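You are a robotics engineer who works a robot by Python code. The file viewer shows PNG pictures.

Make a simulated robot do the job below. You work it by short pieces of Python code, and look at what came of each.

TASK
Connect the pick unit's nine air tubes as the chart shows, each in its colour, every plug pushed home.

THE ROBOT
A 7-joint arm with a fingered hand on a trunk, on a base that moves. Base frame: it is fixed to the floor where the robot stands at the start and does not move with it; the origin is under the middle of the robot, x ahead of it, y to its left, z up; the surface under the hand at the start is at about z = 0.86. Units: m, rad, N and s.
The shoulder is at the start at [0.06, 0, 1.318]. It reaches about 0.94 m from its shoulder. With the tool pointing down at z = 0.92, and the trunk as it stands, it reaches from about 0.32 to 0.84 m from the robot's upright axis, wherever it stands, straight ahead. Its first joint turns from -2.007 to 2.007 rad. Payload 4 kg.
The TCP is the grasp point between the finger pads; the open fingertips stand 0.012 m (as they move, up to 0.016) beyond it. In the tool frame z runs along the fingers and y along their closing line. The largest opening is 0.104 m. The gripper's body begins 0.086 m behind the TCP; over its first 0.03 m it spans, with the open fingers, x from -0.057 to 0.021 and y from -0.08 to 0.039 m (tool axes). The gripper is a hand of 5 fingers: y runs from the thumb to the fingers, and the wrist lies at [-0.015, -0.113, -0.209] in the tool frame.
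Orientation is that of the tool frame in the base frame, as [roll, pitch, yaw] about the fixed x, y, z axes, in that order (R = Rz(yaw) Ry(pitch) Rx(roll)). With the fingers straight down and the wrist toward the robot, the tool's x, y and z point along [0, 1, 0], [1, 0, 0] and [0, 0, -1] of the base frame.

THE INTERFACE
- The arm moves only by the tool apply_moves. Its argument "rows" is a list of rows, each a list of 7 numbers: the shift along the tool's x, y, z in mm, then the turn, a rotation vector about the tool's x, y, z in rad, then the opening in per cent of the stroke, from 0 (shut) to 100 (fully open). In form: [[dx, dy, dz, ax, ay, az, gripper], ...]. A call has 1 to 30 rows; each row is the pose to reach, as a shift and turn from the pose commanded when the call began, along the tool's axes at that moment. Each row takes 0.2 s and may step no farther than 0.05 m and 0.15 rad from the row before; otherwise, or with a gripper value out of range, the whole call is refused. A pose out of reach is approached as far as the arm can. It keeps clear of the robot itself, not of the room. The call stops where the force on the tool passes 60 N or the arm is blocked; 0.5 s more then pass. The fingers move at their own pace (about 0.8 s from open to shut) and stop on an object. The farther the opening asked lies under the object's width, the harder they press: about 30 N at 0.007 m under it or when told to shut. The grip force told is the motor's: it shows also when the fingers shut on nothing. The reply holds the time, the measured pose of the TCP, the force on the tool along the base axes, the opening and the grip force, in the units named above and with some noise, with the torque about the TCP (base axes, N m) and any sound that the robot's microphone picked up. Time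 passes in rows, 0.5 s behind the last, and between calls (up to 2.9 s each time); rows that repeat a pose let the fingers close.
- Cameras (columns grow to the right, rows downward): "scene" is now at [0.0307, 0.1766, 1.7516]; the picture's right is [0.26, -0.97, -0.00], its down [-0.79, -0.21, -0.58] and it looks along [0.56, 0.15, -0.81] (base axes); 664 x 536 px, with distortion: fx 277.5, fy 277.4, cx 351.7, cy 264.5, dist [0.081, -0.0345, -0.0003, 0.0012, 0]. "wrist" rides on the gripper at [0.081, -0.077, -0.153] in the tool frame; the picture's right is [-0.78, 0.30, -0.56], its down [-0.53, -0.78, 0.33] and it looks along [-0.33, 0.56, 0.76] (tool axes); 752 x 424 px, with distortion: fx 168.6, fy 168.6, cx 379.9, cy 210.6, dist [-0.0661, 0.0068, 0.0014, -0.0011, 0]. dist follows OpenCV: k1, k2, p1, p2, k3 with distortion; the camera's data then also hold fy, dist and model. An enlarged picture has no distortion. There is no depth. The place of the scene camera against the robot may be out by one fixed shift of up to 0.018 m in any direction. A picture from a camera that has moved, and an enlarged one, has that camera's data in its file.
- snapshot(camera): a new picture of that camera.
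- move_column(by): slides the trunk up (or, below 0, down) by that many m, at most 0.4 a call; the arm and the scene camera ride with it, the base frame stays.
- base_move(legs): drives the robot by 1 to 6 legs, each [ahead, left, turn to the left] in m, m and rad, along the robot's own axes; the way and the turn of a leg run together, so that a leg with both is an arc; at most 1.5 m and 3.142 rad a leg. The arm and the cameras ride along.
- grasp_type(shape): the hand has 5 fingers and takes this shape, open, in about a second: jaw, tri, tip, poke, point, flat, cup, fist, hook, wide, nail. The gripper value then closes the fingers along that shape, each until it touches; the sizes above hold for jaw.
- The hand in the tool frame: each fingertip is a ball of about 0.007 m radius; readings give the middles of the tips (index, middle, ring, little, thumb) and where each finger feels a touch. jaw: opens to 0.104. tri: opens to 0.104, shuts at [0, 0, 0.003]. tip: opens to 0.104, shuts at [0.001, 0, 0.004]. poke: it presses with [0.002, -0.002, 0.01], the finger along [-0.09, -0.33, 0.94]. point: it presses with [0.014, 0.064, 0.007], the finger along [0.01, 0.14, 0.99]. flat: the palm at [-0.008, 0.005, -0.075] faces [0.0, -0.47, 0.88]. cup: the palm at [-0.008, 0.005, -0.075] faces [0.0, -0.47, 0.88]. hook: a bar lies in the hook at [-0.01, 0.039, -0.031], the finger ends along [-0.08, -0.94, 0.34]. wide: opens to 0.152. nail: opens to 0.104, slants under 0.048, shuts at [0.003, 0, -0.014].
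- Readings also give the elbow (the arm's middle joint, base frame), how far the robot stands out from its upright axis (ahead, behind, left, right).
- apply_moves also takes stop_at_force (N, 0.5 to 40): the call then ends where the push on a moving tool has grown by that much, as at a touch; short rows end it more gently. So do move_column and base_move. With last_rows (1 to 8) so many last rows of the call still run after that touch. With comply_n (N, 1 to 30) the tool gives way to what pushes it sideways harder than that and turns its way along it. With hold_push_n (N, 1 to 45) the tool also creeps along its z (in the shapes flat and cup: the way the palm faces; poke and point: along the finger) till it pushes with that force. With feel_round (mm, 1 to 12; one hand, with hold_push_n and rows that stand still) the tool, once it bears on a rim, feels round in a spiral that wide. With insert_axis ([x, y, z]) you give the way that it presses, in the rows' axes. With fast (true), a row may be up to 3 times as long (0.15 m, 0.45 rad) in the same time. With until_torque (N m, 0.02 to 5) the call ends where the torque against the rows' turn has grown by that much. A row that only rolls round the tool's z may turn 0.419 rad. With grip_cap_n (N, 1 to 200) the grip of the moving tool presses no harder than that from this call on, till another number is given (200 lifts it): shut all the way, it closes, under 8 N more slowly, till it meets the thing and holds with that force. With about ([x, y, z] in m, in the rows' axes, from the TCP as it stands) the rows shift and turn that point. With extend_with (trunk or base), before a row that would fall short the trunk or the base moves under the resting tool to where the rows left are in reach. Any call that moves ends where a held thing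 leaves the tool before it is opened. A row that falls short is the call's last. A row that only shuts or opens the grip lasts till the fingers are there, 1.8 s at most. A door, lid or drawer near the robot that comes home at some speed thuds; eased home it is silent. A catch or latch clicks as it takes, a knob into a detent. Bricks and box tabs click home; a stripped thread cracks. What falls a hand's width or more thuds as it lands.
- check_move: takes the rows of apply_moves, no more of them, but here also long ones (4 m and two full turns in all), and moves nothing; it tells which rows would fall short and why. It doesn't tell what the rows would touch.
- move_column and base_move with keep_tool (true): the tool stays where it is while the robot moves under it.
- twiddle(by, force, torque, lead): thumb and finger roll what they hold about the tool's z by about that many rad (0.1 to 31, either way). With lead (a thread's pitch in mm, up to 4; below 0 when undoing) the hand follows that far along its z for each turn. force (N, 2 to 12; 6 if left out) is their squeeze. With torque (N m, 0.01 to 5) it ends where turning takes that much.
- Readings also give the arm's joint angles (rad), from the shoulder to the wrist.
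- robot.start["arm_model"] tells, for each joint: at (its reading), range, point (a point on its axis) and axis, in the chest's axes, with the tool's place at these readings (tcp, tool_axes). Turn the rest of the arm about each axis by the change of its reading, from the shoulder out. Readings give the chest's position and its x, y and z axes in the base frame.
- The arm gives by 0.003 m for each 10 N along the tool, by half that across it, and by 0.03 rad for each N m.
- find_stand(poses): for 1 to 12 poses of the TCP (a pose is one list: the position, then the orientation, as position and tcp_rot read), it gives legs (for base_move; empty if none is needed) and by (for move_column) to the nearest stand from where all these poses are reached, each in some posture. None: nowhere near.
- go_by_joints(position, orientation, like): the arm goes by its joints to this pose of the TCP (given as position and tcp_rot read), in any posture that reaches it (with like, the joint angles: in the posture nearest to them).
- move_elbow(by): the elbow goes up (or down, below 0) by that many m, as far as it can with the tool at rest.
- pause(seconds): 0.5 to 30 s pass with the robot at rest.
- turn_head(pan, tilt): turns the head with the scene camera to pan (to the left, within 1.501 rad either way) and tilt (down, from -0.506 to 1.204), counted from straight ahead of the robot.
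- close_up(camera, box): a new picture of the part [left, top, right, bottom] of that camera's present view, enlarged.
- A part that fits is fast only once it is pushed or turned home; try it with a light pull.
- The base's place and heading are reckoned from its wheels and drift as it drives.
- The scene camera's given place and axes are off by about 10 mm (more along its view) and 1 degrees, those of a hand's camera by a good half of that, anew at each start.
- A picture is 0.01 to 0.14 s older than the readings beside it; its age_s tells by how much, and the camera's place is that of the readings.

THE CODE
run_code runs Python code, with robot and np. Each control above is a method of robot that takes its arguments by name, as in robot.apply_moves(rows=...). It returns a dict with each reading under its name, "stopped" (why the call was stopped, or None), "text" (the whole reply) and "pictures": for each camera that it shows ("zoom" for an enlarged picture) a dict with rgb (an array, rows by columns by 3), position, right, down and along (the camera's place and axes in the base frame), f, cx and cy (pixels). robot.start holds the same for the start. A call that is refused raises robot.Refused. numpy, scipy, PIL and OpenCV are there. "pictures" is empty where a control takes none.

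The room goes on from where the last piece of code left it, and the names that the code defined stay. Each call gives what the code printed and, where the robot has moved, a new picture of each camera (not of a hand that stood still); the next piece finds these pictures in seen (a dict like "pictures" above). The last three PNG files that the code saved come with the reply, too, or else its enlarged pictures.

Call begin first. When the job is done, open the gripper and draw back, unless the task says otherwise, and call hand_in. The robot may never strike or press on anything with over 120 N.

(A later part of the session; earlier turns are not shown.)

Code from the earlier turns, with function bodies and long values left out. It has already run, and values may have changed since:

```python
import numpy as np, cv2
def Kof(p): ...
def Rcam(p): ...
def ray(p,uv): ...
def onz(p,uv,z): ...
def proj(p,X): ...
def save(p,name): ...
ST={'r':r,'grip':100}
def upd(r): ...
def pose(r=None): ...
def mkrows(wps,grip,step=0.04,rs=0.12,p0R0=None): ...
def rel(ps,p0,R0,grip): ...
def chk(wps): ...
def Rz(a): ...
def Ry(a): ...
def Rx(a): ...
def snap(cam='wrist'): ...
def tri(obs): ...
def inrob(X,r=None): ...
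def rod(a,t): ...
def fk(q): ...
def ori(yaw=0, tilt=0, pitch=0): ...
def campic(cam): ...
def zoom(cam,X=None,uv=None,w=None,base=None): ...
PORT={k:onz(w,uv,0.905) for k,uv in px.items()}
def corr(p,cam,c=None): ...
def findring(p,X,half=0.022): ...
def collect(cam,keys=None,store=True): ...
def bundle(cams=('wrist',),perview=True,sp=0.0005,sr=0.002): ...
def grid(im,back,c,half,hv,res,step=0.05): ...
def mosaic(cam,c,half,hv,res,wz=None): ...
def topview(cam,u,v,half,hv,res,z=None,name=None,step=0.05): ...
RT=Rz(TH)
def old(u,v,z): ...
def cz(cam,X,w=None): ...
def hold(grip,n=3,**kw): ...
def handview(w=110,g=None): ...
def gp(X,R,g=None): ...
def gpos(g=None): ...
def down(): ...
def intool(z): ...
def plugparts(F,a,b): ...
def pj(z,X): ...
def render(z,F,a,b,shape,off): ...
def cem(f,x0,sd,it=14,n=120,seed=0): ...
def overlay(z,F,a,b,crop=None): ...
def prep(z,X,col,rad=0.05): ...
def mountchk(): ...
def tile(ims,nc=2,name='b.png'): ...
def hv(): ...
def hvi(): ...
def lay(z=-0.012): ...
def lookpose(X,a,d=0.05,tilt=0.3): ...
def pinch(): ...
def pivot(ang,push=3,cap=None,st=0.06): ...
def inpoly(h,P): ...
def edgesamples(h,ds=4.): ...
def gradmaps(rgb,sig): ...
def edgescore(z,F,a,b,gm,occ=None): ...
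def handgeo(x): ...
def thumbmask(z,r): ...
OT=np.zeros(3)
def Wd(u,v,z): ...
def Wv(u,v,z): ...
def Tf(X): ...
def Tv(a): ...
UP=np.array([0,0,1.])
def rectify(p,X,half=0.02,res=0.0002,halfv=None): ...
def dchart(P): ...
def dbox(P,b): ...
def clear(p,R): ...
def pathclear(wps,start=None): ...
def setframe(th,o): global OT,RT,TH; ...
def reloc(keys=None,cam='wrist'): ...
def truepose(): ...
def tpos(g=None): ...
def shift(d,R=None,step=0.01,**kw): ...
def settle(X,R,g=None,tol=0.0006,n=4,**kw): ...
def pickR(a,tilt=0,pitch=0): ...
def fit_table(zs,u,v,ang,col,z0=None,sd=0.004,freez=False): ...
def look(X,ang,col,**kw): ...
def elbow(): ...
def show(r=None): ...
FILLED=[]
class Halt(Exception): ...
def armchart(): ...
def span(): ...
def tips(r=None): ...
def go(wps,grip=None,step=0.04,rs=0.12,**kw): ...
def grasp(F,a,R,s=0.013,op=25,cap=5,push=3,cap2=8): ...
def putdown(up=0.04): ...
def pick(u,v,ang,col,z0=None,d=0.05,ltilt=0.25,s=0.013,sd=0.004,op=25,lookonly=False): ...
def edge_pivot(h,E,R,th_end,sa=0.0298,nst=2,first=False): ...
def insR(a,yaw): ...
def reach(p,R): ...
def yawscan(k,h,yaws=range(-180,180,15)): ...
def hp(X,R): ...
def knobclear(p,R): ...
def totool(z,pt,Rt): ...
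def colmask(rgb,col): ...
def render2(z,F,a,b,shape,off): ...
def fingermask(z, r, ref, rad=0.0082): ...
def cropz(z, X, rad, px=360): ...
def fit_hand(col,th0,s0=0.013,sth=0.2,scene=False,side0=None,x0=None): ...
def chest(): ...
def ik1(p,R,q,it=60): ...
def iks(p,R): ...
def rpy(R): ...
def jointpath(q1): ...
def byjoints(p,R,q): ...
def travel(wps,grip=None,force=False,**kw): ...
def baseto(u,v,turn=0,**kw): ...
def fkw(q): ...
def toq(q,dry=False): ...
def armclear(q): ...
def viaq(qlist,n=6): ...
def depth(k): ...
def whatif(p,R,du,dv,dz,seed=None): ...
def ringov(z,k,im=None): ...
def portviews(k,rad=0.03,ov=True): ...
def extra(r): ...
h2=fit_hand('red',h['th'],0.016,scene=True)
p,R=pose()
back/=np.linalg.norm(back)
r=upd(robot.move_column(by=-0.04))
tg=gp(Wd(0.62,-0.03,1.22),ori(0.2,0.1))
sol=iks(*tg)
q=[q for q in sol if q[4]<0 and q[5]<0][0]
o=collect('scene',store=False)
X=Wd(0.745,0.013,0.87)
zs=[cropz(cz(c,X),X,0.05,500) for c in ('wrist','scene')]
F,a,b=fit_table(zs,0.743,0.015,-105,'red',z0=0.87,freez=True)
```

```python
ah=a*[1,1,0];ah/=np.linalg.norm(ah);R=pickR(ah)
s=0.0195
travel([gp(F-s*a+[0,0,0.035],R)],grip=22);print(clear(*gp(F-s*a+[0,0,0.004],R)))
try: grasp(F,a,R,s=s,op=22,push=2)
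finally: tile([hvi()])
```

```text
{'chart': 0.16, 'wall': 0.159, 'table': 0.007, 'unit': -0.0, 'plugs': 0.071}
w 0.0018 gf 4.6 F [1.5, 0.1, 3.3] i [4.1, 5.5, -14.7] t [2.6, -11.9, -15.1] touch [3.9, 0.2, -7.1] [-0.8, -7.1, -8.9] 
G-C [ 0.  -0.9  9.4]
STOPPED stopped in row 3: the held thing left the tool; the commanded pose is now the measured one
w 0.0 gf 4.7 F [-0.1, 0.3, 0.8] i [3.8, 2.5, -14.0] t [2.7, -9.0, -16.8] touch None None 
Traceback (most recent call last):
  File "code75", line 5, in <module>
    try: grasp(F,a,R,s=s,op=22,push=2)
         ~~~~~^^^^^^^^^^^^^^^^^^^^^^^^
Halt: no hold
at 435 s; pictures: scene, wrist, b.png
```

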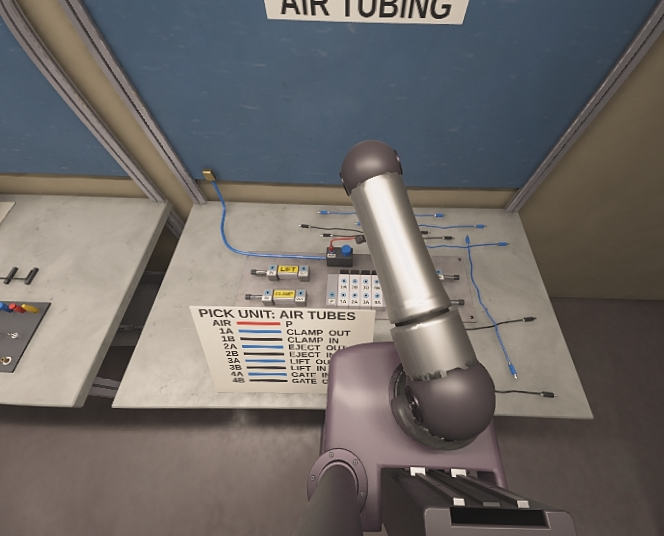

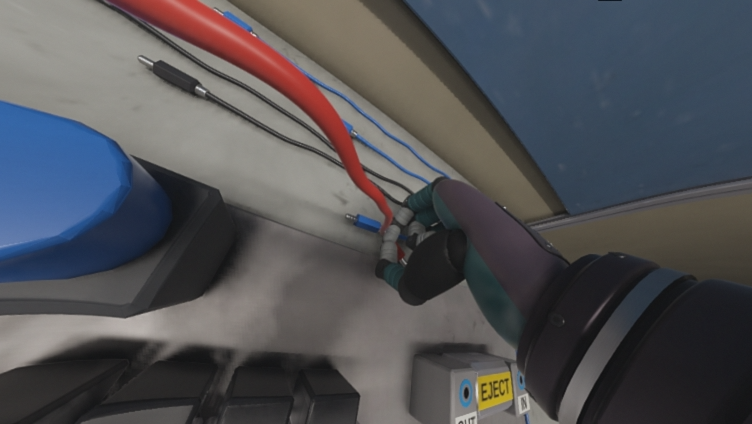

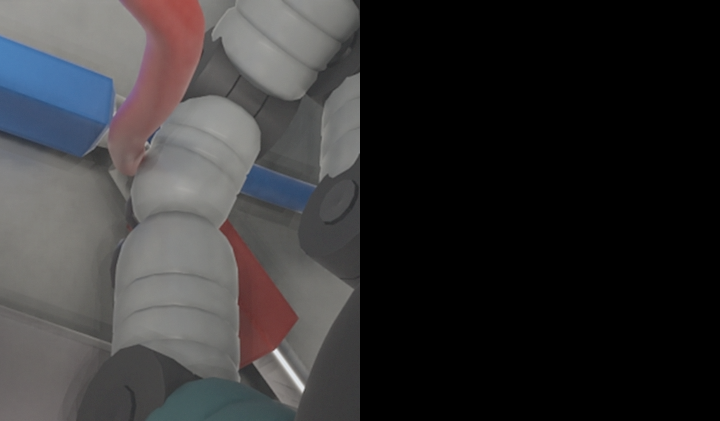

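```python
r=hold(30,3);shift([0,0,0.05],step=0.02)
def fullview(cam,X,rad,px=700):
    # sharp picture looking straight at X, of radius rad (m) at that distance
    base=corr(campic(cam),cam);o=base['position'];al=(X-o)/np.linalg.norm(X-o)
    e1=np.cross(al,[0,0,1.]);e1/=np.linalg.norm(e1);e2=np.cross(al,e1)
    uv=proj(base,[X+rad*(np.cos(t)*e1+np.sin(t)*e2) for t in np.linspace(0,6.3,13)])
    Wm,Hm=(752,424) if cam=='wrist' else (664,536)
    w=min(Wm,max(np.ptp(uv[:,0]),np.ptp(uv[:,1])*Wm/Hm,Wm/6)*1.05)
    z=corr(zoom(cam,uv=(uv.min(0)+uv.max(0))/2,w=w),cam);z['Rc']=Rcam(z);return z
def carve(zs,col,box,res=0.002,need=None):
    g=np.stack(np.meshgrid(*[np.arange(box[2*i],box[2*i+1],res) for i in range(3)],indexing='ij'),-1).reshape(-1,3);P=g@RT.T+OT;cnt=np.zeros(len(P),int)
    for z in zs:
        m=colmask(z['rgb'],col)>0;uv=np.rint(pj(z,P)).astype(int);ok=(uv[:,0]>=0)&(uv[:,0]<m.shape[1])&(uv[:,1]>=0)&(uv[:,1]<m.shape[0])
        cnt[ok]+=m[uv[ok,1],uv[ok,0]]
    return g[cnt>=(need or len(zs))]
X=Wd(0.75,0.09,0.92);zs=[]
for q in [gp(Wd(0.66,-0.04,1.0),ori(0.2,0.3)),gp(Wd(0.76,-0.06,0.99),ori(0.9,0.4))]:
    travel([q],grip=45);zs.append(fullview('wrist',X,0.13))
zs.append(fullview('scene',X,0.13))
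g=carve(zs,'red',(0.68,0.82,-0.02,0.22,0.86,1.03))
for v in np.arange(0,0.2,0.01):
    m=abs(g[:,1]-v)<0.003
    if m.any(): print('%.2f'%v,m.sum(),g[m].mean(0),g[m].std(0))
tile([z['rgb'] for z in zs[:2]])
```

```text
0.00 263 [0.7491 0.     0.8708] [0.0048 0.0016 0.0072]
0.01 243 [0.7554 0.0099 0.87  ] [0.0046 0.0016 0.0069]
0.02 23 [0.7605 0.0212 0.8723] [0.0021 0.0011 0.004 ]
0.03 62 [0.7574 0.0297 0.8835] [0.003  0.0016 0.0064]
0.04 63 [0.7503 0.0401 0.9064] [0.0028 0.0016 0.0065]
0.05 72 [0.7443 0.0501 0.9259] [0.003  0.0017 0.0066]
0.06 72 [0.74   0.06   0.9404] [0.0032 0.0016 0.0066]
0.07 73 [0.7369 0.0699 0.9486] [0.0033 0.0016 0.0065]
0.08 77 [0.7325 0.08   0.96  ] [0.0034 0.0016 0.0067]
0.09 81 [0.7285 0.09   0.968 ] [0.0068 0.0016 0.0113]
0.10 108 [0.717  0.1001 0.9904] [0.0125 0.0017 0.0186]
0.11 84 [0.7189 0.1099 0.9926] [0.0088 0.0016 0.0117]
0.12 69 [0.7198 0.1201 0.9929] [0.0042 0.0017 0.0059]
0.13 77 [0.7178 0.1299 0.9932] [0.005  0.0016 0.0063]
0.14 83 [0.7156 0.1401 0.9936] [0.0055 0.0016 0.0067]
0.15 92 [0.7122 0.15   0.9963] [0.0058 0.0016 0.0077]
0.16 79 [0.7095 0.1599 0.9994] [0.0048 0.0017 0.0066]
0.17 76 [0.7083 0.17   1.0005] [0.004  0.0016 0.0055]
0.18 63 [0.7072 0.1799 1.001 ] [0.0033 0.0016 0.004 ]
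0.19 55 [0.707  0.1899 0.9992] [0.003  0.0016 0.0034]
at 443 s; pictures: scene, wrist, b.png
```

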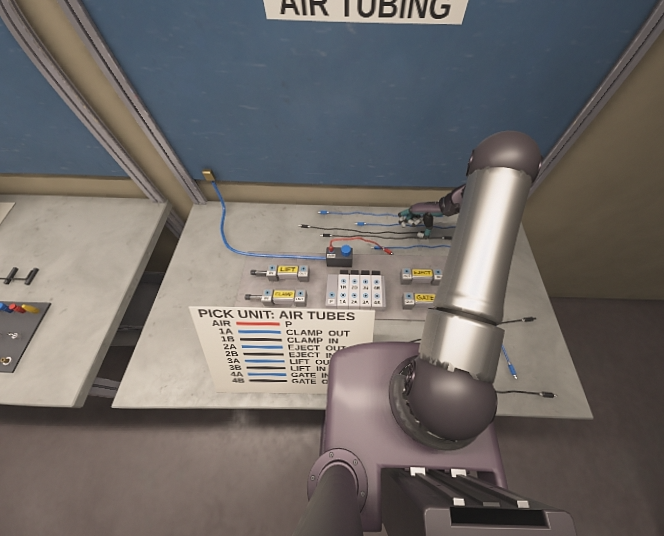

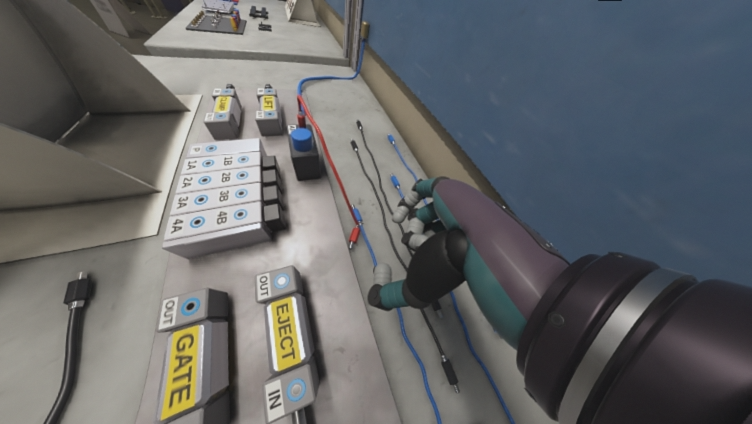

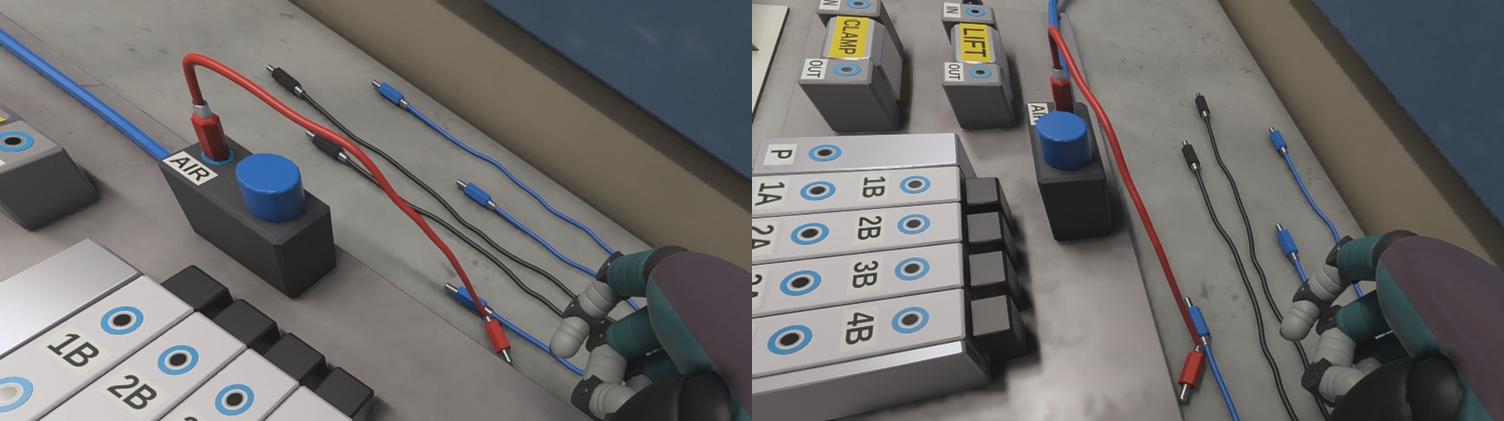

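```python
g=carve(zs,'red',(0.73,0.78,0.02,0.06,0.872,0.92),res=0.0007)
for z_ in np.arange(0.876,0.916,0.006):
    m=abs(g[:,2]-z_)<0.001;print('%.3f'%z_,m.sum(),g[m].mean(0),g[m].std(0))
m=(g[:,2]>0.879)&(g[:,2]<0.905);co=np.polyfit(g[m,2],g[m,:2],1);zz=0.888
C=Wd(*(co[0]*zz+co[1]),zz);t=-Wv(*co[0],1);t/=np.linalg.norm(t);print(Tf(C),Tv(t))
th_=t*[1,1,0];R=pickR(th_/np.linalg.norm(th_));print(clear(*gp(C,R)))
n=np.cross(R[:,1],t);n*=np.sign(n[2])
travel([gp(C+n*0.05+[0,0,0.02],R),gp(C+n*0.02,R)],grip=25)
settle(C,R,stop_at_force=3);ims=[hvi()]
r=hold(0,4,grip_cap_n=10);tips();ims.append(hvi())
r=shift([0,0,0.03],step=0.008);tips();ims.append(hvi())
tile(ims,4)
```

```text
0.876 291 [0.7599 0.0257 0.8762] [0.0014 0.0032 0.0006]
0.882 297 [0.7579 0.0282 0.8818] [0.0014 0.0033 0.0006]
0.888 251 [0.7557 0.0313 0.8881] [0.0014 0.0029 0.0006]
0.894 219 [0.7539 0.034  0.8937] [0.0014 0.0027 0.0006]
0.900 221 [0.7523 0.0375 0.9   ] [0.0015 0.0025 0.0006]
0.906 162 [0.7505 0.0401 0.9059] [0.0015 0.0027 0.0003]
0.912 272 [0.7487 0.0431 0.9119] [0.0015 0.0029 0.0006]
[0.7559 0.0313 0.888 ] [ 0.2648 -0.433  -0.8616]
{'chart': 0.189, 'wall': 0.157, 'table': 0.022, 'unit': 0.015, 'plugs': 0.136}
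w 0.0 gf 10.3 F [0.8, 0.1, 0.4] i [4.0, 1.8, -13.8] t [2.7, -13.0, -15.4] touch None None 
w 0.0 gf 10.0 F [0.0, -1.1, -0.7] i [4.0, 1.8, -13.8] t [2.7, -13.0, -15.4] touch None None
at 453 s; pictures: scene, wrist, b.png
```

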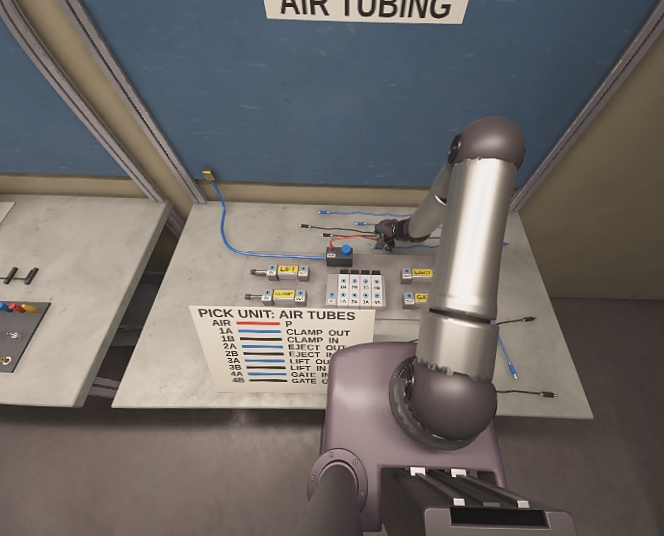

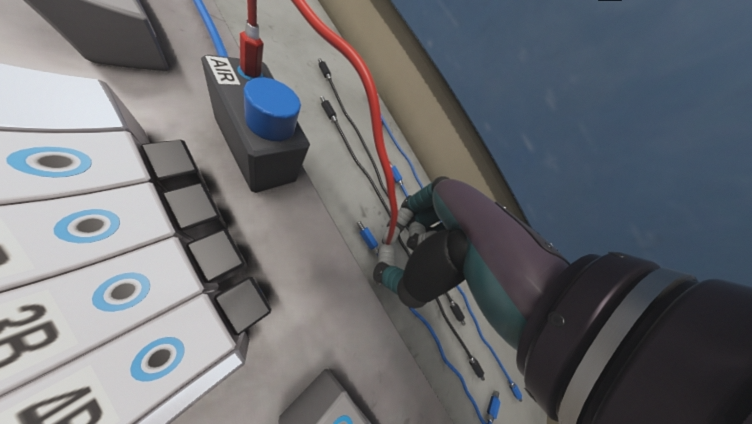

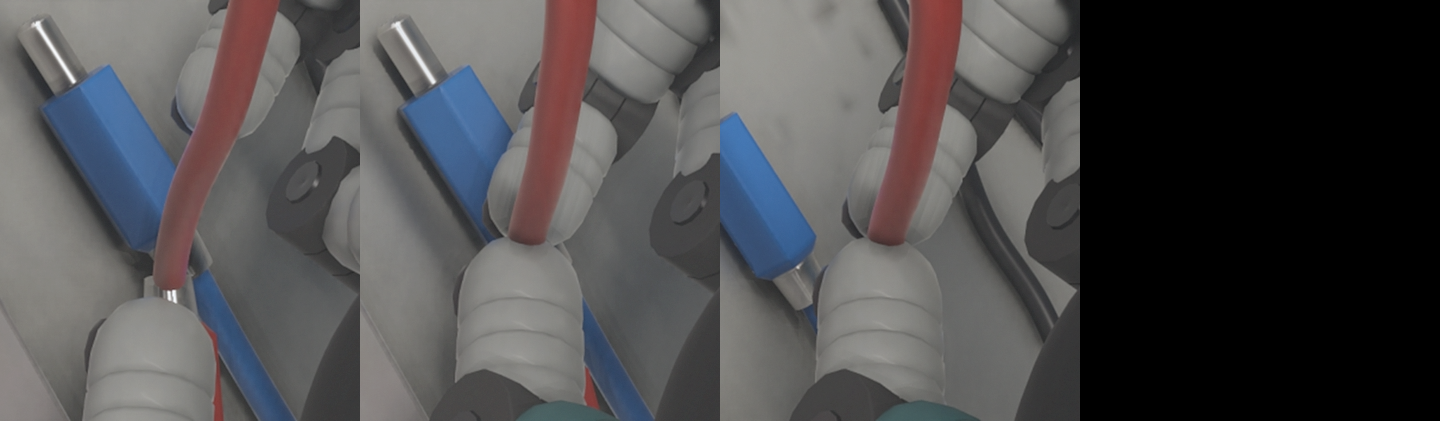

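```python
travel([gp(gpos()+[0,0,0.06],pose()[1]),gp(Wd(0.63,0.08,0.99),ori(1.0,0.5))],step=0.02);tips();show()
X=gpos()-[0,0,0.02]
tile([hvi(),cropz(cz('scene',X),X,0.05,420)['rgb']])
```

```text
w 0.0 gf 9.6 F [0.2, -1.0, 0.5] i [4.7, 2.5, -13.5] t [2.7, -13.0, -15.4] touch None None 
G [0.6297 0.0812 0.9914] F [0.2, -1.0, 0.5] elbow [ 0.532 -0.082  1.478] arm-chart 0.205 q [0.272, 1.03, 0.126, 1.754, -2.159, -0.834, 1.255]
at 457 s; pictures: scene, wrist, b.png
```

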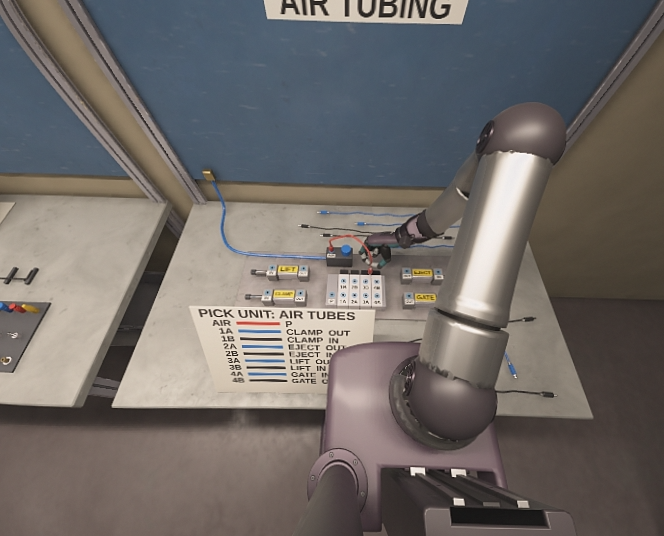

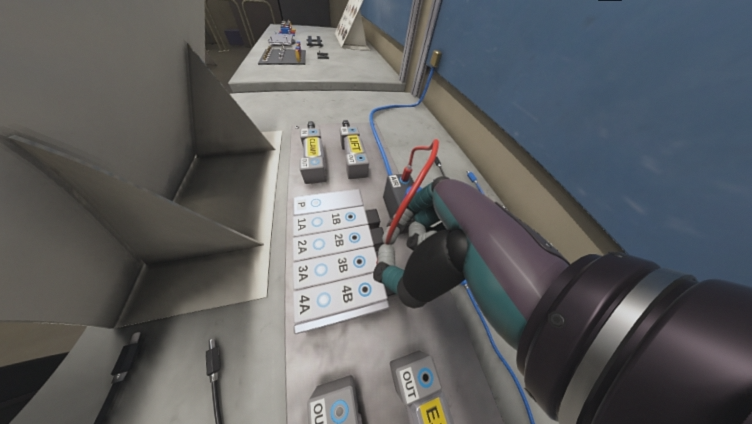

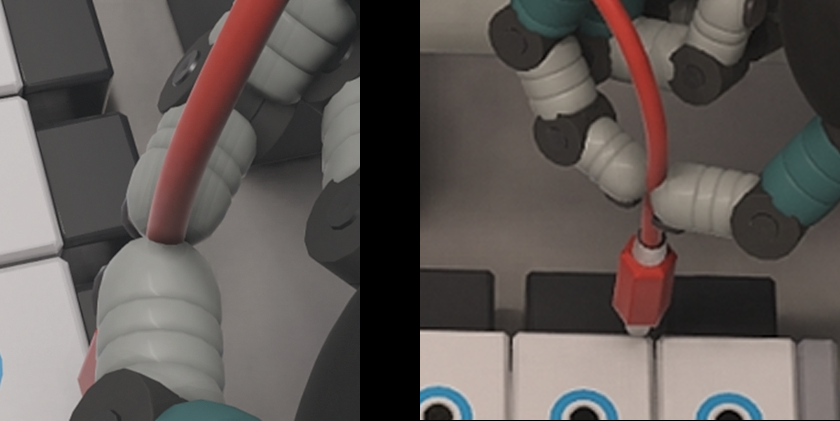

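```python
def fit_free(col,F0,a0,cams=('wrist','scene'),sdp=0.003,sda=0.15,Lfree=None,rad=0.035,zs=None):
    # 6-dof fit in the world frame
    pt,Rt=truepose();r=ST['r'];ctr=F0-0.01*a0;pc=pt+Rt@pinch()
    if zs is None:
        zs=[cropz(cz(c,ctr),ctr,rad) for c in cams]
        occ=[fingermask(totool(z,pt,Rt),r,Rt.T@(ctr-pt)) for z in zs]
    else: zs=[cropz(z,ctr,rad) for z in zs];occ=[np.zeros((360,360),np.float32) for z in zs]
    ws=[colmask(z['rgb'],col)*(1-o) for z,o in zip(zs,occ)]
    e1=np.cross(a0,[0.3,0.9,0.1]);e1/=np.linalg.norm(e1);e2=np.cross(a0,e1)
    def geo(x):
        a=a0+x[3]*e1+x[4]*e2;a/=np.linalg.norm(a);b=e1-a*(e1@a);b/=np.linalg.norm(b);b=np.cos(x[5])*b+np.sin(x[5])*np.cross(a,b)
        return ctr+x[:3]+0.01*a,a,b
    off=np.zeros(2);sp=np.array([sdp*3]*3+[sda*3]*2+[99])
    def mk(sig,wr):
        gms=[gradmaps(z['rgb'],sig) for z in zs]
        def f(x):
            g=geo(x);s=sum(edgescore(z,*g,gm,o)+wr*(render2(z,*g,w.shape,off)*w).sum()/255 for z,gm,o,w in zip(zs,gms,occ,ws))-8*((x/sp)**2).sum()
            if Lfree: s-=8*((np.linalg.norm(g[0]-0.0265*g[1]-pc)-Lfree)/0.0007)**2
            return s
        return f
    sd=np.array([sdp]*3+[sda]*2+[0.3]);f1=mk(3,0.08);f2=mk(1.4,0.03);res=[]
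    for seed in range(2):
        x,s=cem(f1,np.zeros(6),sd,it=11,n=100,seed=seed);x,s=cem(f2,x,[0.0006]*3+[0.04]*2+[0.2],it=11,n=80,seed=seed);res.append((s,x))
    s,x=max(res,key=lambda t:t[0]);F,a,b=geo(x);tt=[geo(t[1])[0]+0.012*geo(t[1])[1] for t in res]
    print('free fit: tip',Tf(F+0.012*a),'axis',Tv(a).round(2),'Lfree %.1f score %.0f spread %.1f'%(np.linalg.norm(F-0.0265*a-pc)*1000,s,np.linalg.norm(tt[0]-tt[1])*1000))
    return dict(Fw=F,aw=a,bw=b,tipw=F+0.012*a,F=Rt.T@(F-pt),a=Rt.T@a,b=Rt.T@b,tip=Rt.T@(F+0.012*a-pt),ims=[overlay(z,F,a,b) for z in zs],L=np.linalg.norm(F-0.0265*a-pc),col=col,score=s)
travel([gp(Wd(0.61,0.11,0.995),ori(1.0,0.25))],step=0.02)
pt,Rt=truepose();pc=pt+Rt@pinch();a0=-UP+Wv(-0.1,0.05,0);a0/=np.linalg.norm(a0)
hf=fit_free('red',pc+0.042*a0,a0,sdp=0.004);tile(hf['ims'])
```

```text
free fit: tip [0.6137 0.1016 0.9213] axis [-0.01 -0.01 -1.  ] Lfree 34.7 score 428 spread 1.5
at 458 s; pictures: scene, wrist, b.png
```

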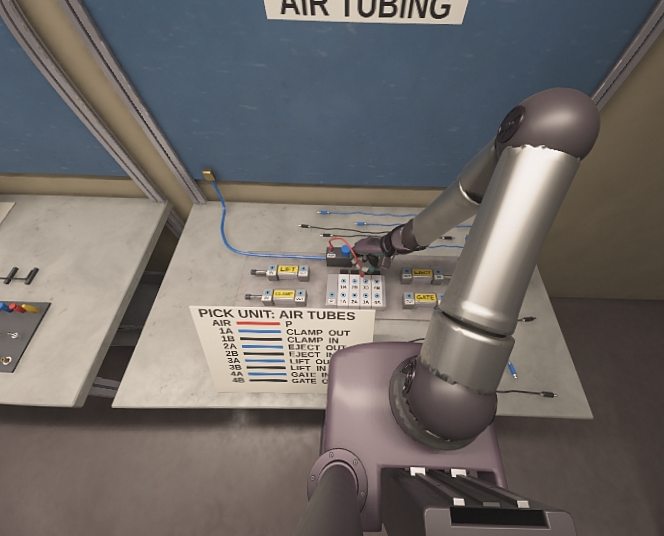

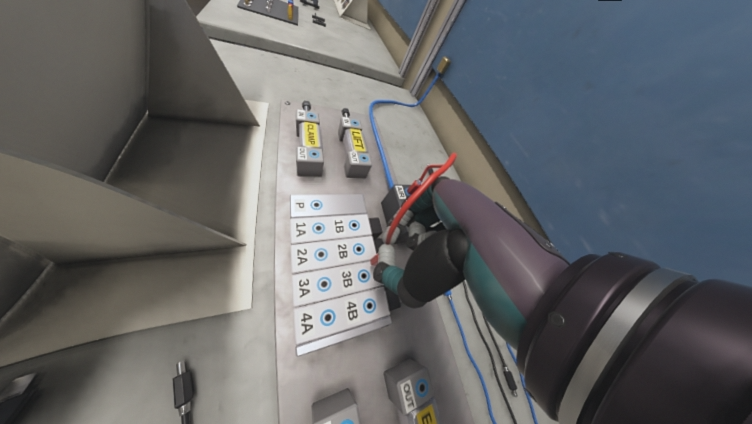

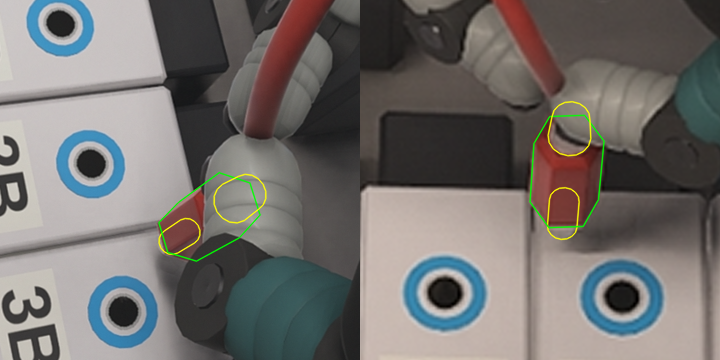

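```python
ims=[]
for L in (0.014,0.02):
    a0=-UP+Wv(0.05,0.0,0);a0/=np.linalg.norm(a0)
    hf=fit_free('red',pc+(L+0.0265)*a0,a0,sdp=0.003,Lfree=L);ims+=hf['ims']
tile(ims,4);print(Tf(pc),Tf(corr(campic('wrist'),'wrist')['position']))
```

```text
free fit: tip [0.6041 0.1024 0.9415] axis [ 0.01 -0.01 -1.  ] Lfree 14.2 score 332 spread 0.5
free fit: tip [0.6081 0.1019 0.9352] axis [ 0.04 -0.02 -1.  ] Lfree 20.1 score 383 spread 0.1
[0.6066 0.1061 0.9934] [0.5311 0.0719 1.1387]
at 458 s; pictures: b.png
```

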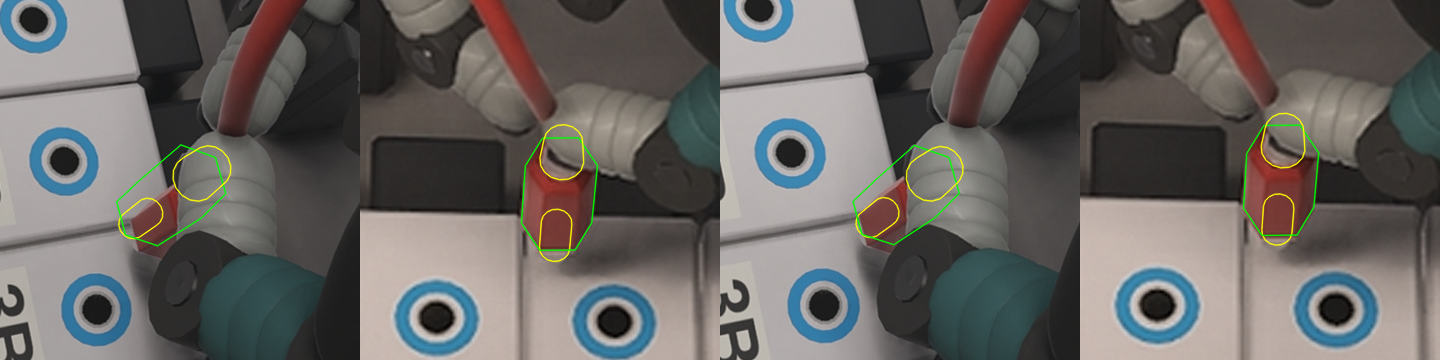

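```python
R=ori(1.05,0.42)
wp=[gp(PORT['P']+[0,0,0.074],R,pinch())];print(pathclear(wp),clear(*gp(PORT['P']+[0,0,0.045],R,pinch())))
travel(wp,step=0.015);settle(PORT['P']+[0,0,0.070],R,g=pinch());show()
def hang(col,L):
    pt,Rt=truepose();pc=pt+Rt@pinch();return fit_free(col,pc-(L+0.0265)*UP,-UP,sdp=0.003,Lfree=L)
hf=hang('red',0.022);print((Tv(hf['tipw']-PORT['P'])*1000).round(1));tile(hf['ims']+portviews('P',0.04),4)
```

```text
{'chart': 0.044, 'wall': 0.285, 'table': 0.124, 'unit': 0.055, 'plugs': 0.074} {'chart': 0.033, 'wall': 0.327, 'table': 0.095, 'unit': 0.037, 'plugs': 0.068}
G [0.556  0.2024 0.9846] F [0.5, 0.4, 0.3] elbow [ 0.534 -0.06   1.485] arm-chart 0.093 q [0.197, 1.014, 0.401, 2.021, -1.803, -0.424, 0.942] 
free fit: tip [0.555  0.1876 0.9268] axis [ 0.03 -0.35 -0.94] Lfree 22.2 score 299 spread 0.4
[  4.  -10.1  11.3]
at 464 s; pictures: scene, wrist, b.png
```

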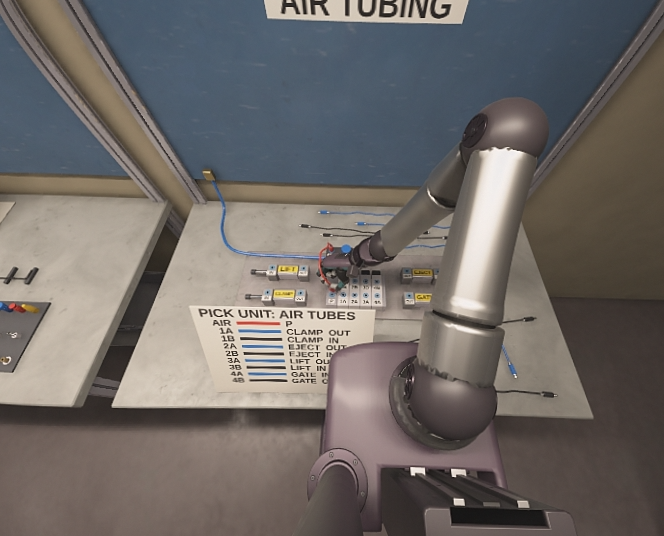

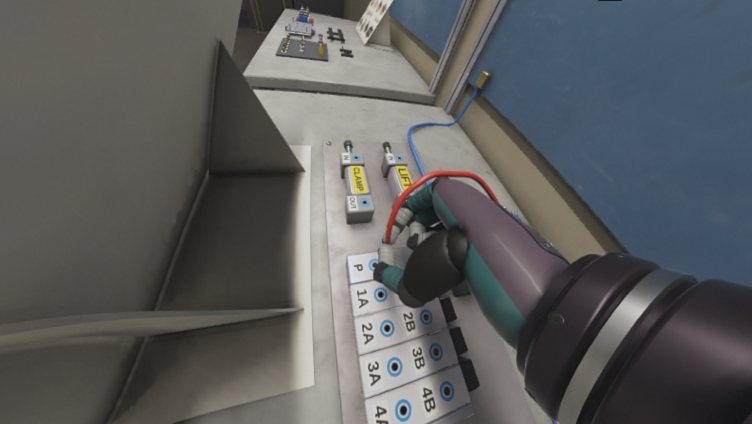

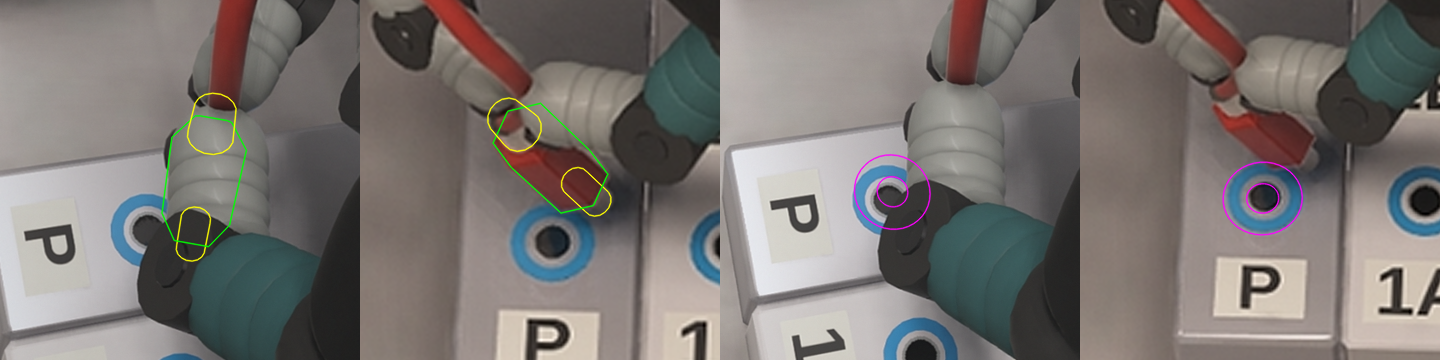

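```python
shift([0,0,0.016],step=0.004);upd(robot.pause(seconds=0.5))
hf=hang('red',0.034);print((Tv(hf['tipw']-PORT['P'])*1000).round(1));tile(hf['ims']+portviews('P',0.04),4)
```

```text
free fit: tip [0.5554 0.1982 0.9292] axis [-0.02 -0.   -1.  ] Lfree 33.7 score 404 spread 0.2
[ 4.4  0.5 13.7]
at 466 s; pictures: scene, wrist, b.png
```

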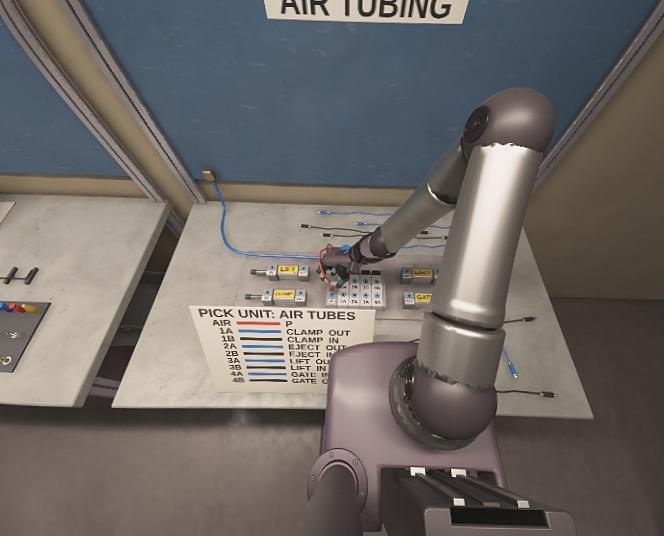

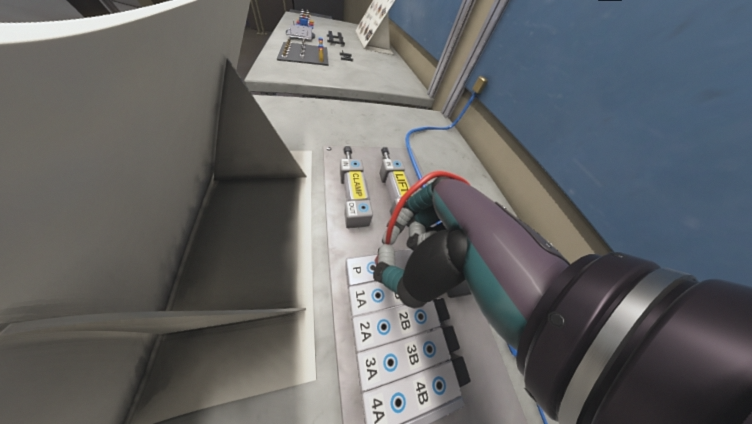

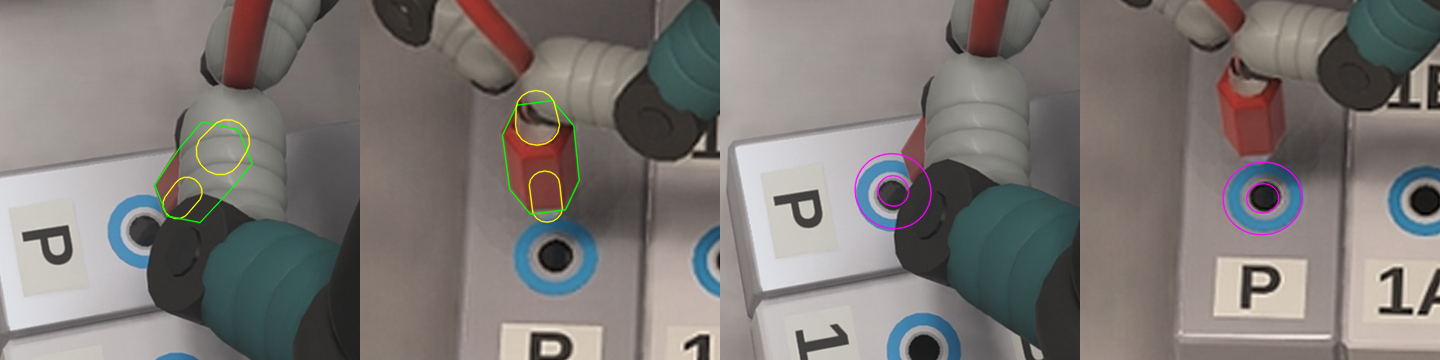

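```python
R=truepose()[1]
settle(PORT['P']+[0,0,0.004],R,g=hf['tip'],tol=0.0005)
hf=hang('red',0.034);d=Tv(hf['tipw']-PORT['P']);print((d*1000).round(1));ims=hf['ims'][1:]
if np.linalg.norm(d[:2])>0.0008: settle(PORT['P']+[0,0,0.003],R,g=hf['tip'],tol=0.0004)
ST['h']=hf;ims+=portviews('P',0.03)[1:]
shift([0,0,-0.009],step=0.0015,stop_at_force=4);depth('P');ims+=portviews('P',0.03)
tile(ims,4)
```

```text
free fit: tip [0.5514 0.1977 0.9195] axis [-0.01 -0.02 -1.  ] Lfree 34.2 score 398 spread 0.0
[0.4 0.  4. ]
tip-port mm [ 0.3  0.7 -3.9] F [-0.7  0.1  0.3] T [0.01, -0.01, -0.02]
at 470 s; pictures: scene, wrist, b.png
```

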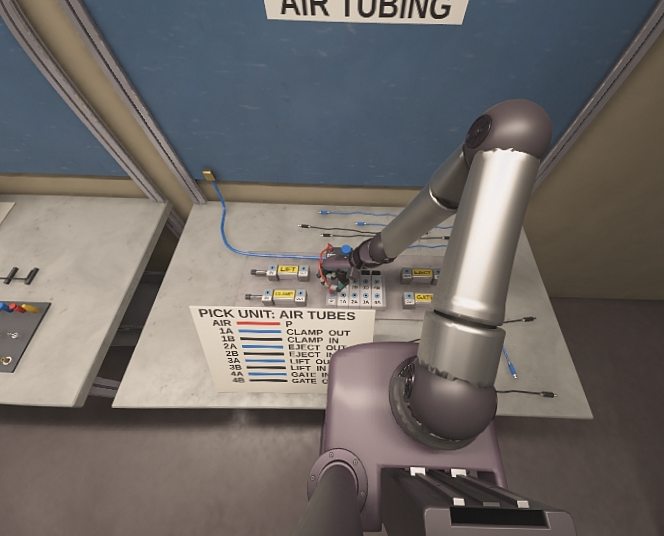

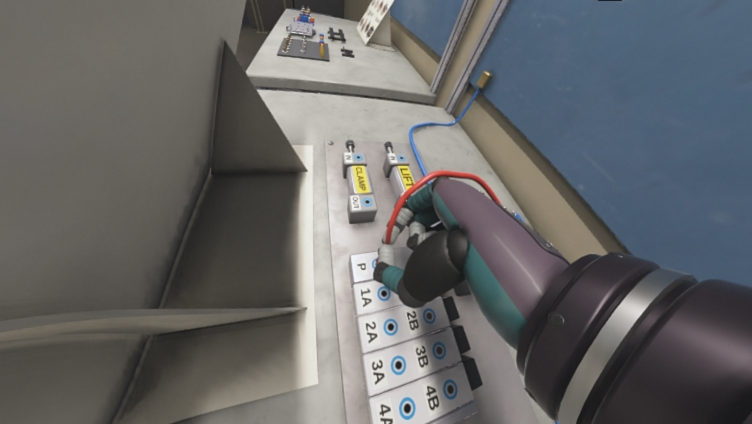

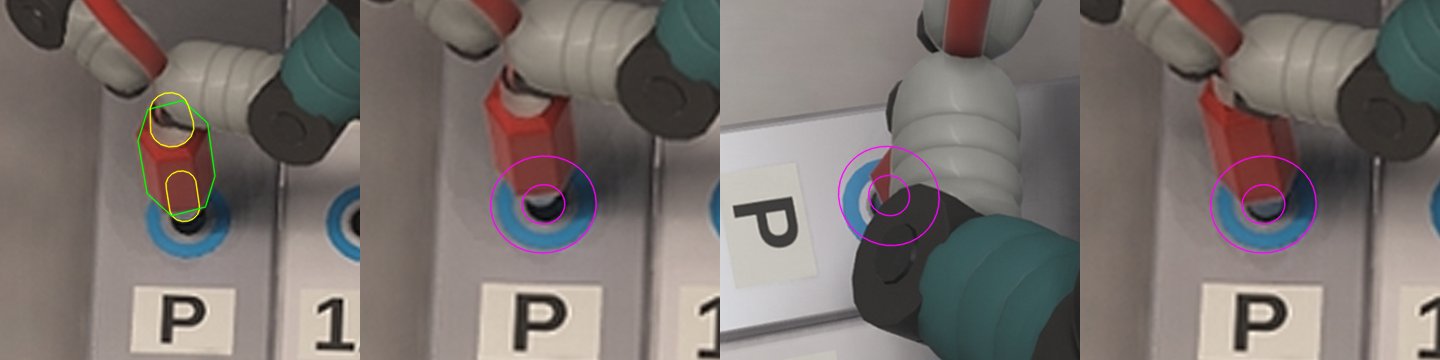

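```python
def inport(col,k,cams=('wrist','scene'),zs=None,d0=0.008):
    # fit depth and lean of a plug standing in port k
    pt,Rt=truepose();r=ST['r'];ctr=PORT[k]+[0,0,0.016]
    if zs is None:
        zs=[cropz(cz(c,ctr),ctr,0.032) for c in cams];occ=[fingermask(totool(z,pt,Rt),r,Rt.T@(ctr-pt)) for z in zs]
    else: zs=[cropz(z,ctr,0.032) for z in zs];occ=[np.zeros((360,360),np.float32) for z in zs]
    ws=[colmask(z['rgb'],col)*(1-o) for z,o in zip(zs,occ)];off=np.zeros(2)
    def geo(x):
        a=-UP-Wv(x[1],x[2],0);a/=np.linalg.norm(a);e=Wv(1,0,0);b=e-a*(e@a);b/=np.linalg.norm(b);b=np.cos(x[3])*b+np.sin(x[3])*np.cross(a,b)
        return PORT[k]+Wv(x[4],x[5],0)+(x[0]-0.012)*a,a,b
    x0=np.array([d0,0,0,0,0,0]);sp=np.array([0.01,0.3,0.3,99,0.0007,0.0007])
    def mk(sig,wr):
        gms=[gradmaps(z['rgb'],sig) for z in zs]
        def f(x):
            g=geo(x);return sum(edgescore(z,*g,gm,o)+wr*(render2(z,*g,w.shape,off)*w).sum()/255 for z,gm,o,w in zip(zs,gms,occ,ws))-8*(((x-x0)/sp)**2).sum()
        return f
    x,s=cem(mk(3,0.08),x0,[0.004,0.12,0.12,0.3,0.0004,0.0004],it=10,n=90);x,s=cem(mk(1.4,0.03),x,[0.001,0.03,0.03,0.2,0.0003,0.0003],it=10,n=70)
    print(k,'depth %.1f mm, top leans u %.1f v %.1f deg, roll %.0f, off'%(x[0]*1000,*np.degrees(x[1:4])),(x[4:]*1000).round(1),'score %.0f'%s)
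    F,a,b=geo(x);return dict(Fw=F,aw=a,bw=b,d=x[0],ims=[overlay(z,F,a,b) for z in zs])
ip=inport('red','P',d0=0.002);tile(ip['ims'])
pt,Rt=truepose();print(Tv(pt+Rt@pinch()-PORT['P'])*1000)
```

```text
P depth 3.2 mm, top leans u 9.2 v 4.8 deg, roll -45, off [ 0.3 -0.5] score 408
[-2.878   0.374  68.5275]
at 470 s; pictures: b.png
```

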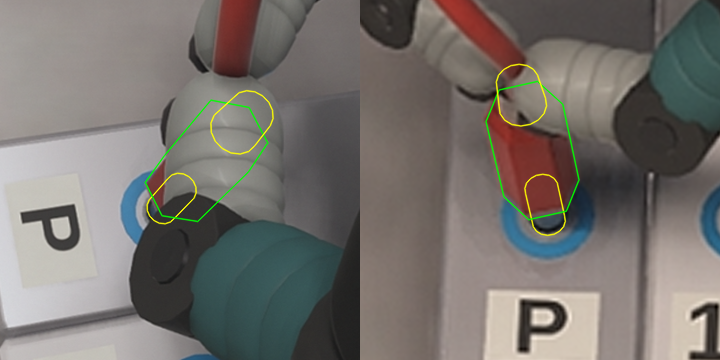

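```python
R=ori(1.05,0.55)
settle(PORT['P']+Wv(0.0005,0,0.0725),R,g=pinch(),tol=0.0005);ip=inport('red','P',d0=0.001);ims=ip['ims'][1:]
for i in range(2):
    shift([0,0,-0.004],step=0.001,stop_at_force=6);ip=inport('red','P',d0=0.004);ims+=ip['ims'][1:];print(Tv(tpos(pinch())-PORT['P'])*1000,ST['r']['force'])
tile(ims,4)
```

```text
P depth 0.2 mm, top leans u 2.7 v 2.5 deg, roll 23, off [-0.2  0.3] score 418
P depth 2.1 mm, top leans u 7.1 v 9.3 deg, roll 2, off [-0.2 -0.3] score 449
[ 0.1303 -0.0427 69.9614] [0.8, 0.1, 0.8]
P depth 2.5 mm, top leans u 11.9 v 15.7 deg, roll -9, off [ 0.  -0.2] score 481
[ 1.4783 -1.0753 65.0546] [0.5, 0.7, 0.7]
at 475 s; pictures: scene, wrist, b.png
```

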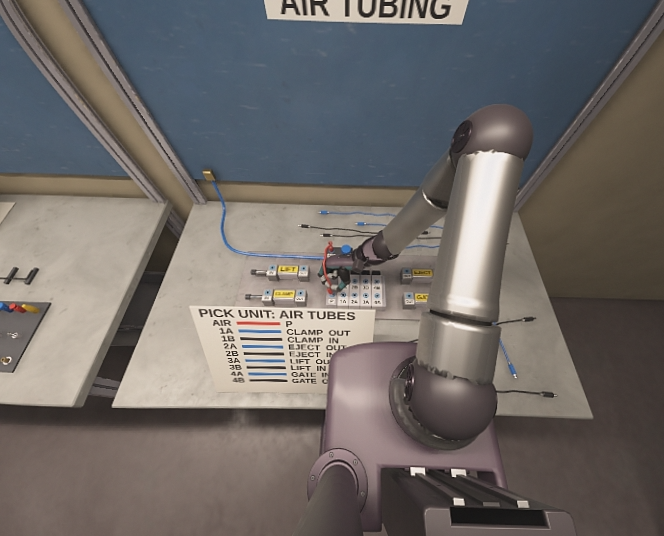

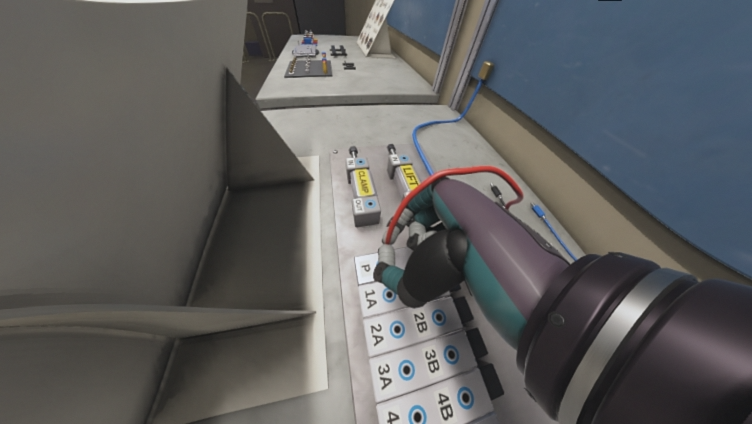

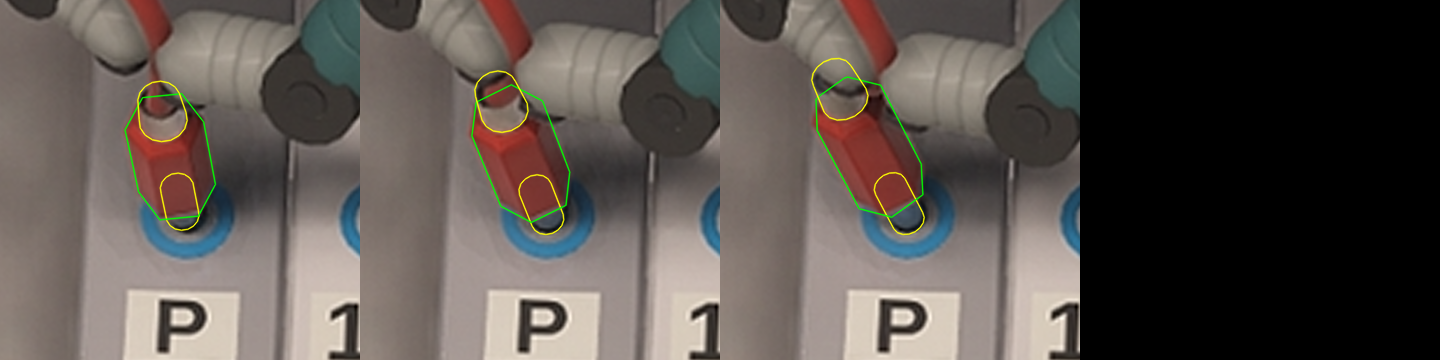

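```python
g=pinch()
R0=ori(0.5,0.3);R1=ori(0.0,0.0)
wp=[gp(tpos(g)+[0,0,0.035],pose()[1],g),gp(Wd(0.62,0.10,1.0),ori(0.9,0.3),g),gp(Wd(0.70,0.035,0.975),R0,g),gp(Wd(0.708,0.02,0.945),ori(0.1,-0.1),g)]
travel(wp,step=0.02);upd(robot.pause(seconds=0.5));show()
X=Wd(0.708,0.02,0.89);ims=[cropz(cz(c,X),X,0.06)['rgb'] for c in ('wrist','scene')]
wp=[gp(Wd(0.708,0.035,0.93),ori(0.0,-0.15),g),gp(Wd(0.708,0.05,0.905),ori(0.0,-0.2),g),gp(Wd(0.708,0.045,0.89),ori(0.0,-0.2),g)]
print(pathclear(wp));travel(wp,step=0.008,n=20);show()
ims+=[cropz(cz(c,X),X,0.06)['rgb'] for c in ('wrist','scene')];tile(ims,4)
```

```text
G [0.7145 0.0215 0.9466] F [-0.6, 0.3, 0.6] elbow [0.533 0.069 1.481] arm-chart 0.117 q [-0.239, 1.025, -0.227, 1.958, -0.14, -0.48, 0.199] 
{'chart': 0.111, 'wall': 0.198, 'table': 0.024, 'unit': 0.015, 'plugs': 0.065}
G [0.7126 0.045  0.8903] F [-0.1, -0.6, 0.1] elbow [0.53  0.159 1.416] arm-chart 0.094 q [-0.508, 1.23, -0.351, 1.855, 0.227, -0.464, 0.176]
at 484 s; pictures: scene, wrist, b.png
```

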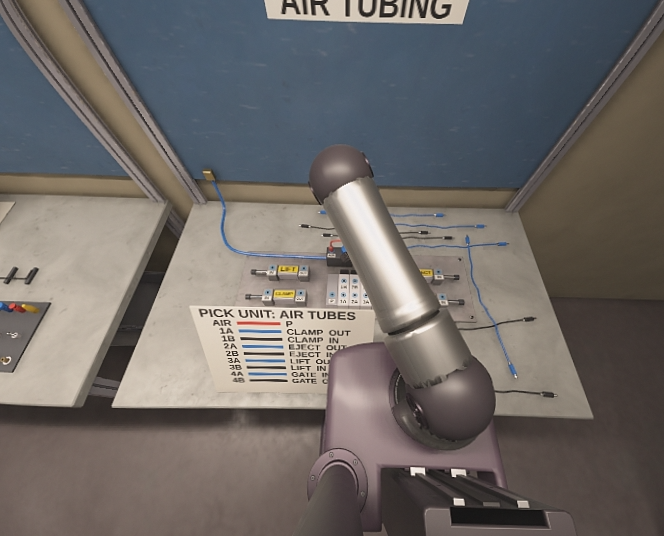

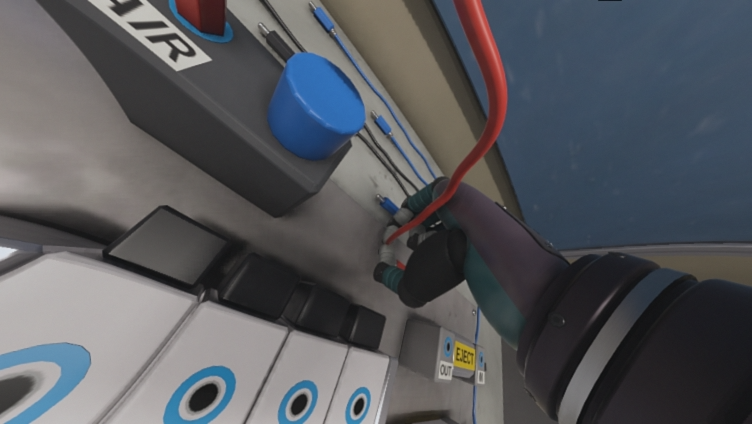

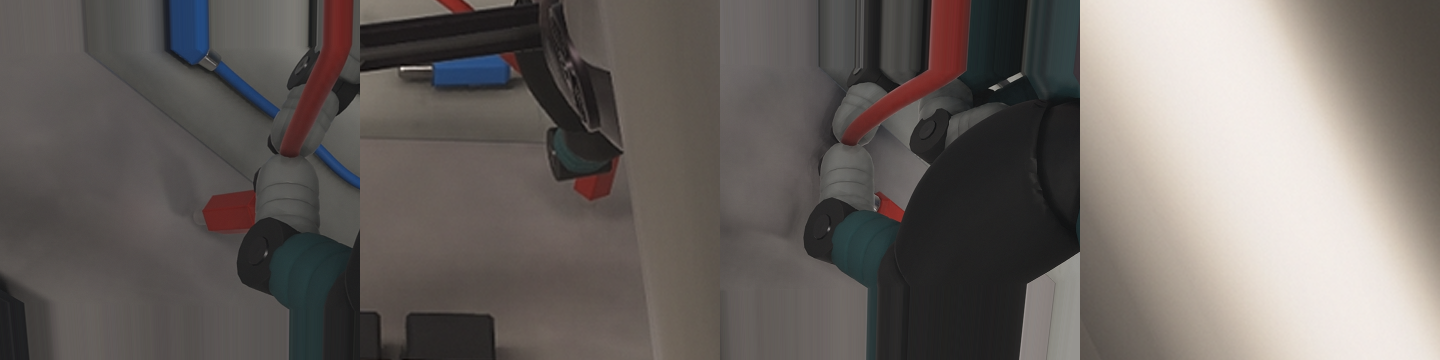

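```python
r=hold(35,3)
travel([gp(gpos()+Wv(0,-0.03,0.03),pose()[1]),gp(Wd(0.69,-0.04,0.96),ori(0.3,0.3))],grip=45,step=0.015);upd(robot.pause(seconds=1));show()
_=topview('wrist',0.71,0.02,0.06,0.1,0.0003,z=0.872,step=0.02)
```

```text
G [ 0.6902 -0.0406  0.959 ] F [0.0, 0.9, 0.4] elbow [ 0.492 -0.179  1.471] arm-chart 0.215 q [0.616, 1.058, 0.272, 1.859, -1.454, -0.41, 0.796]
at 490 s; pictures: scene, wrist, wrist_top.png
```

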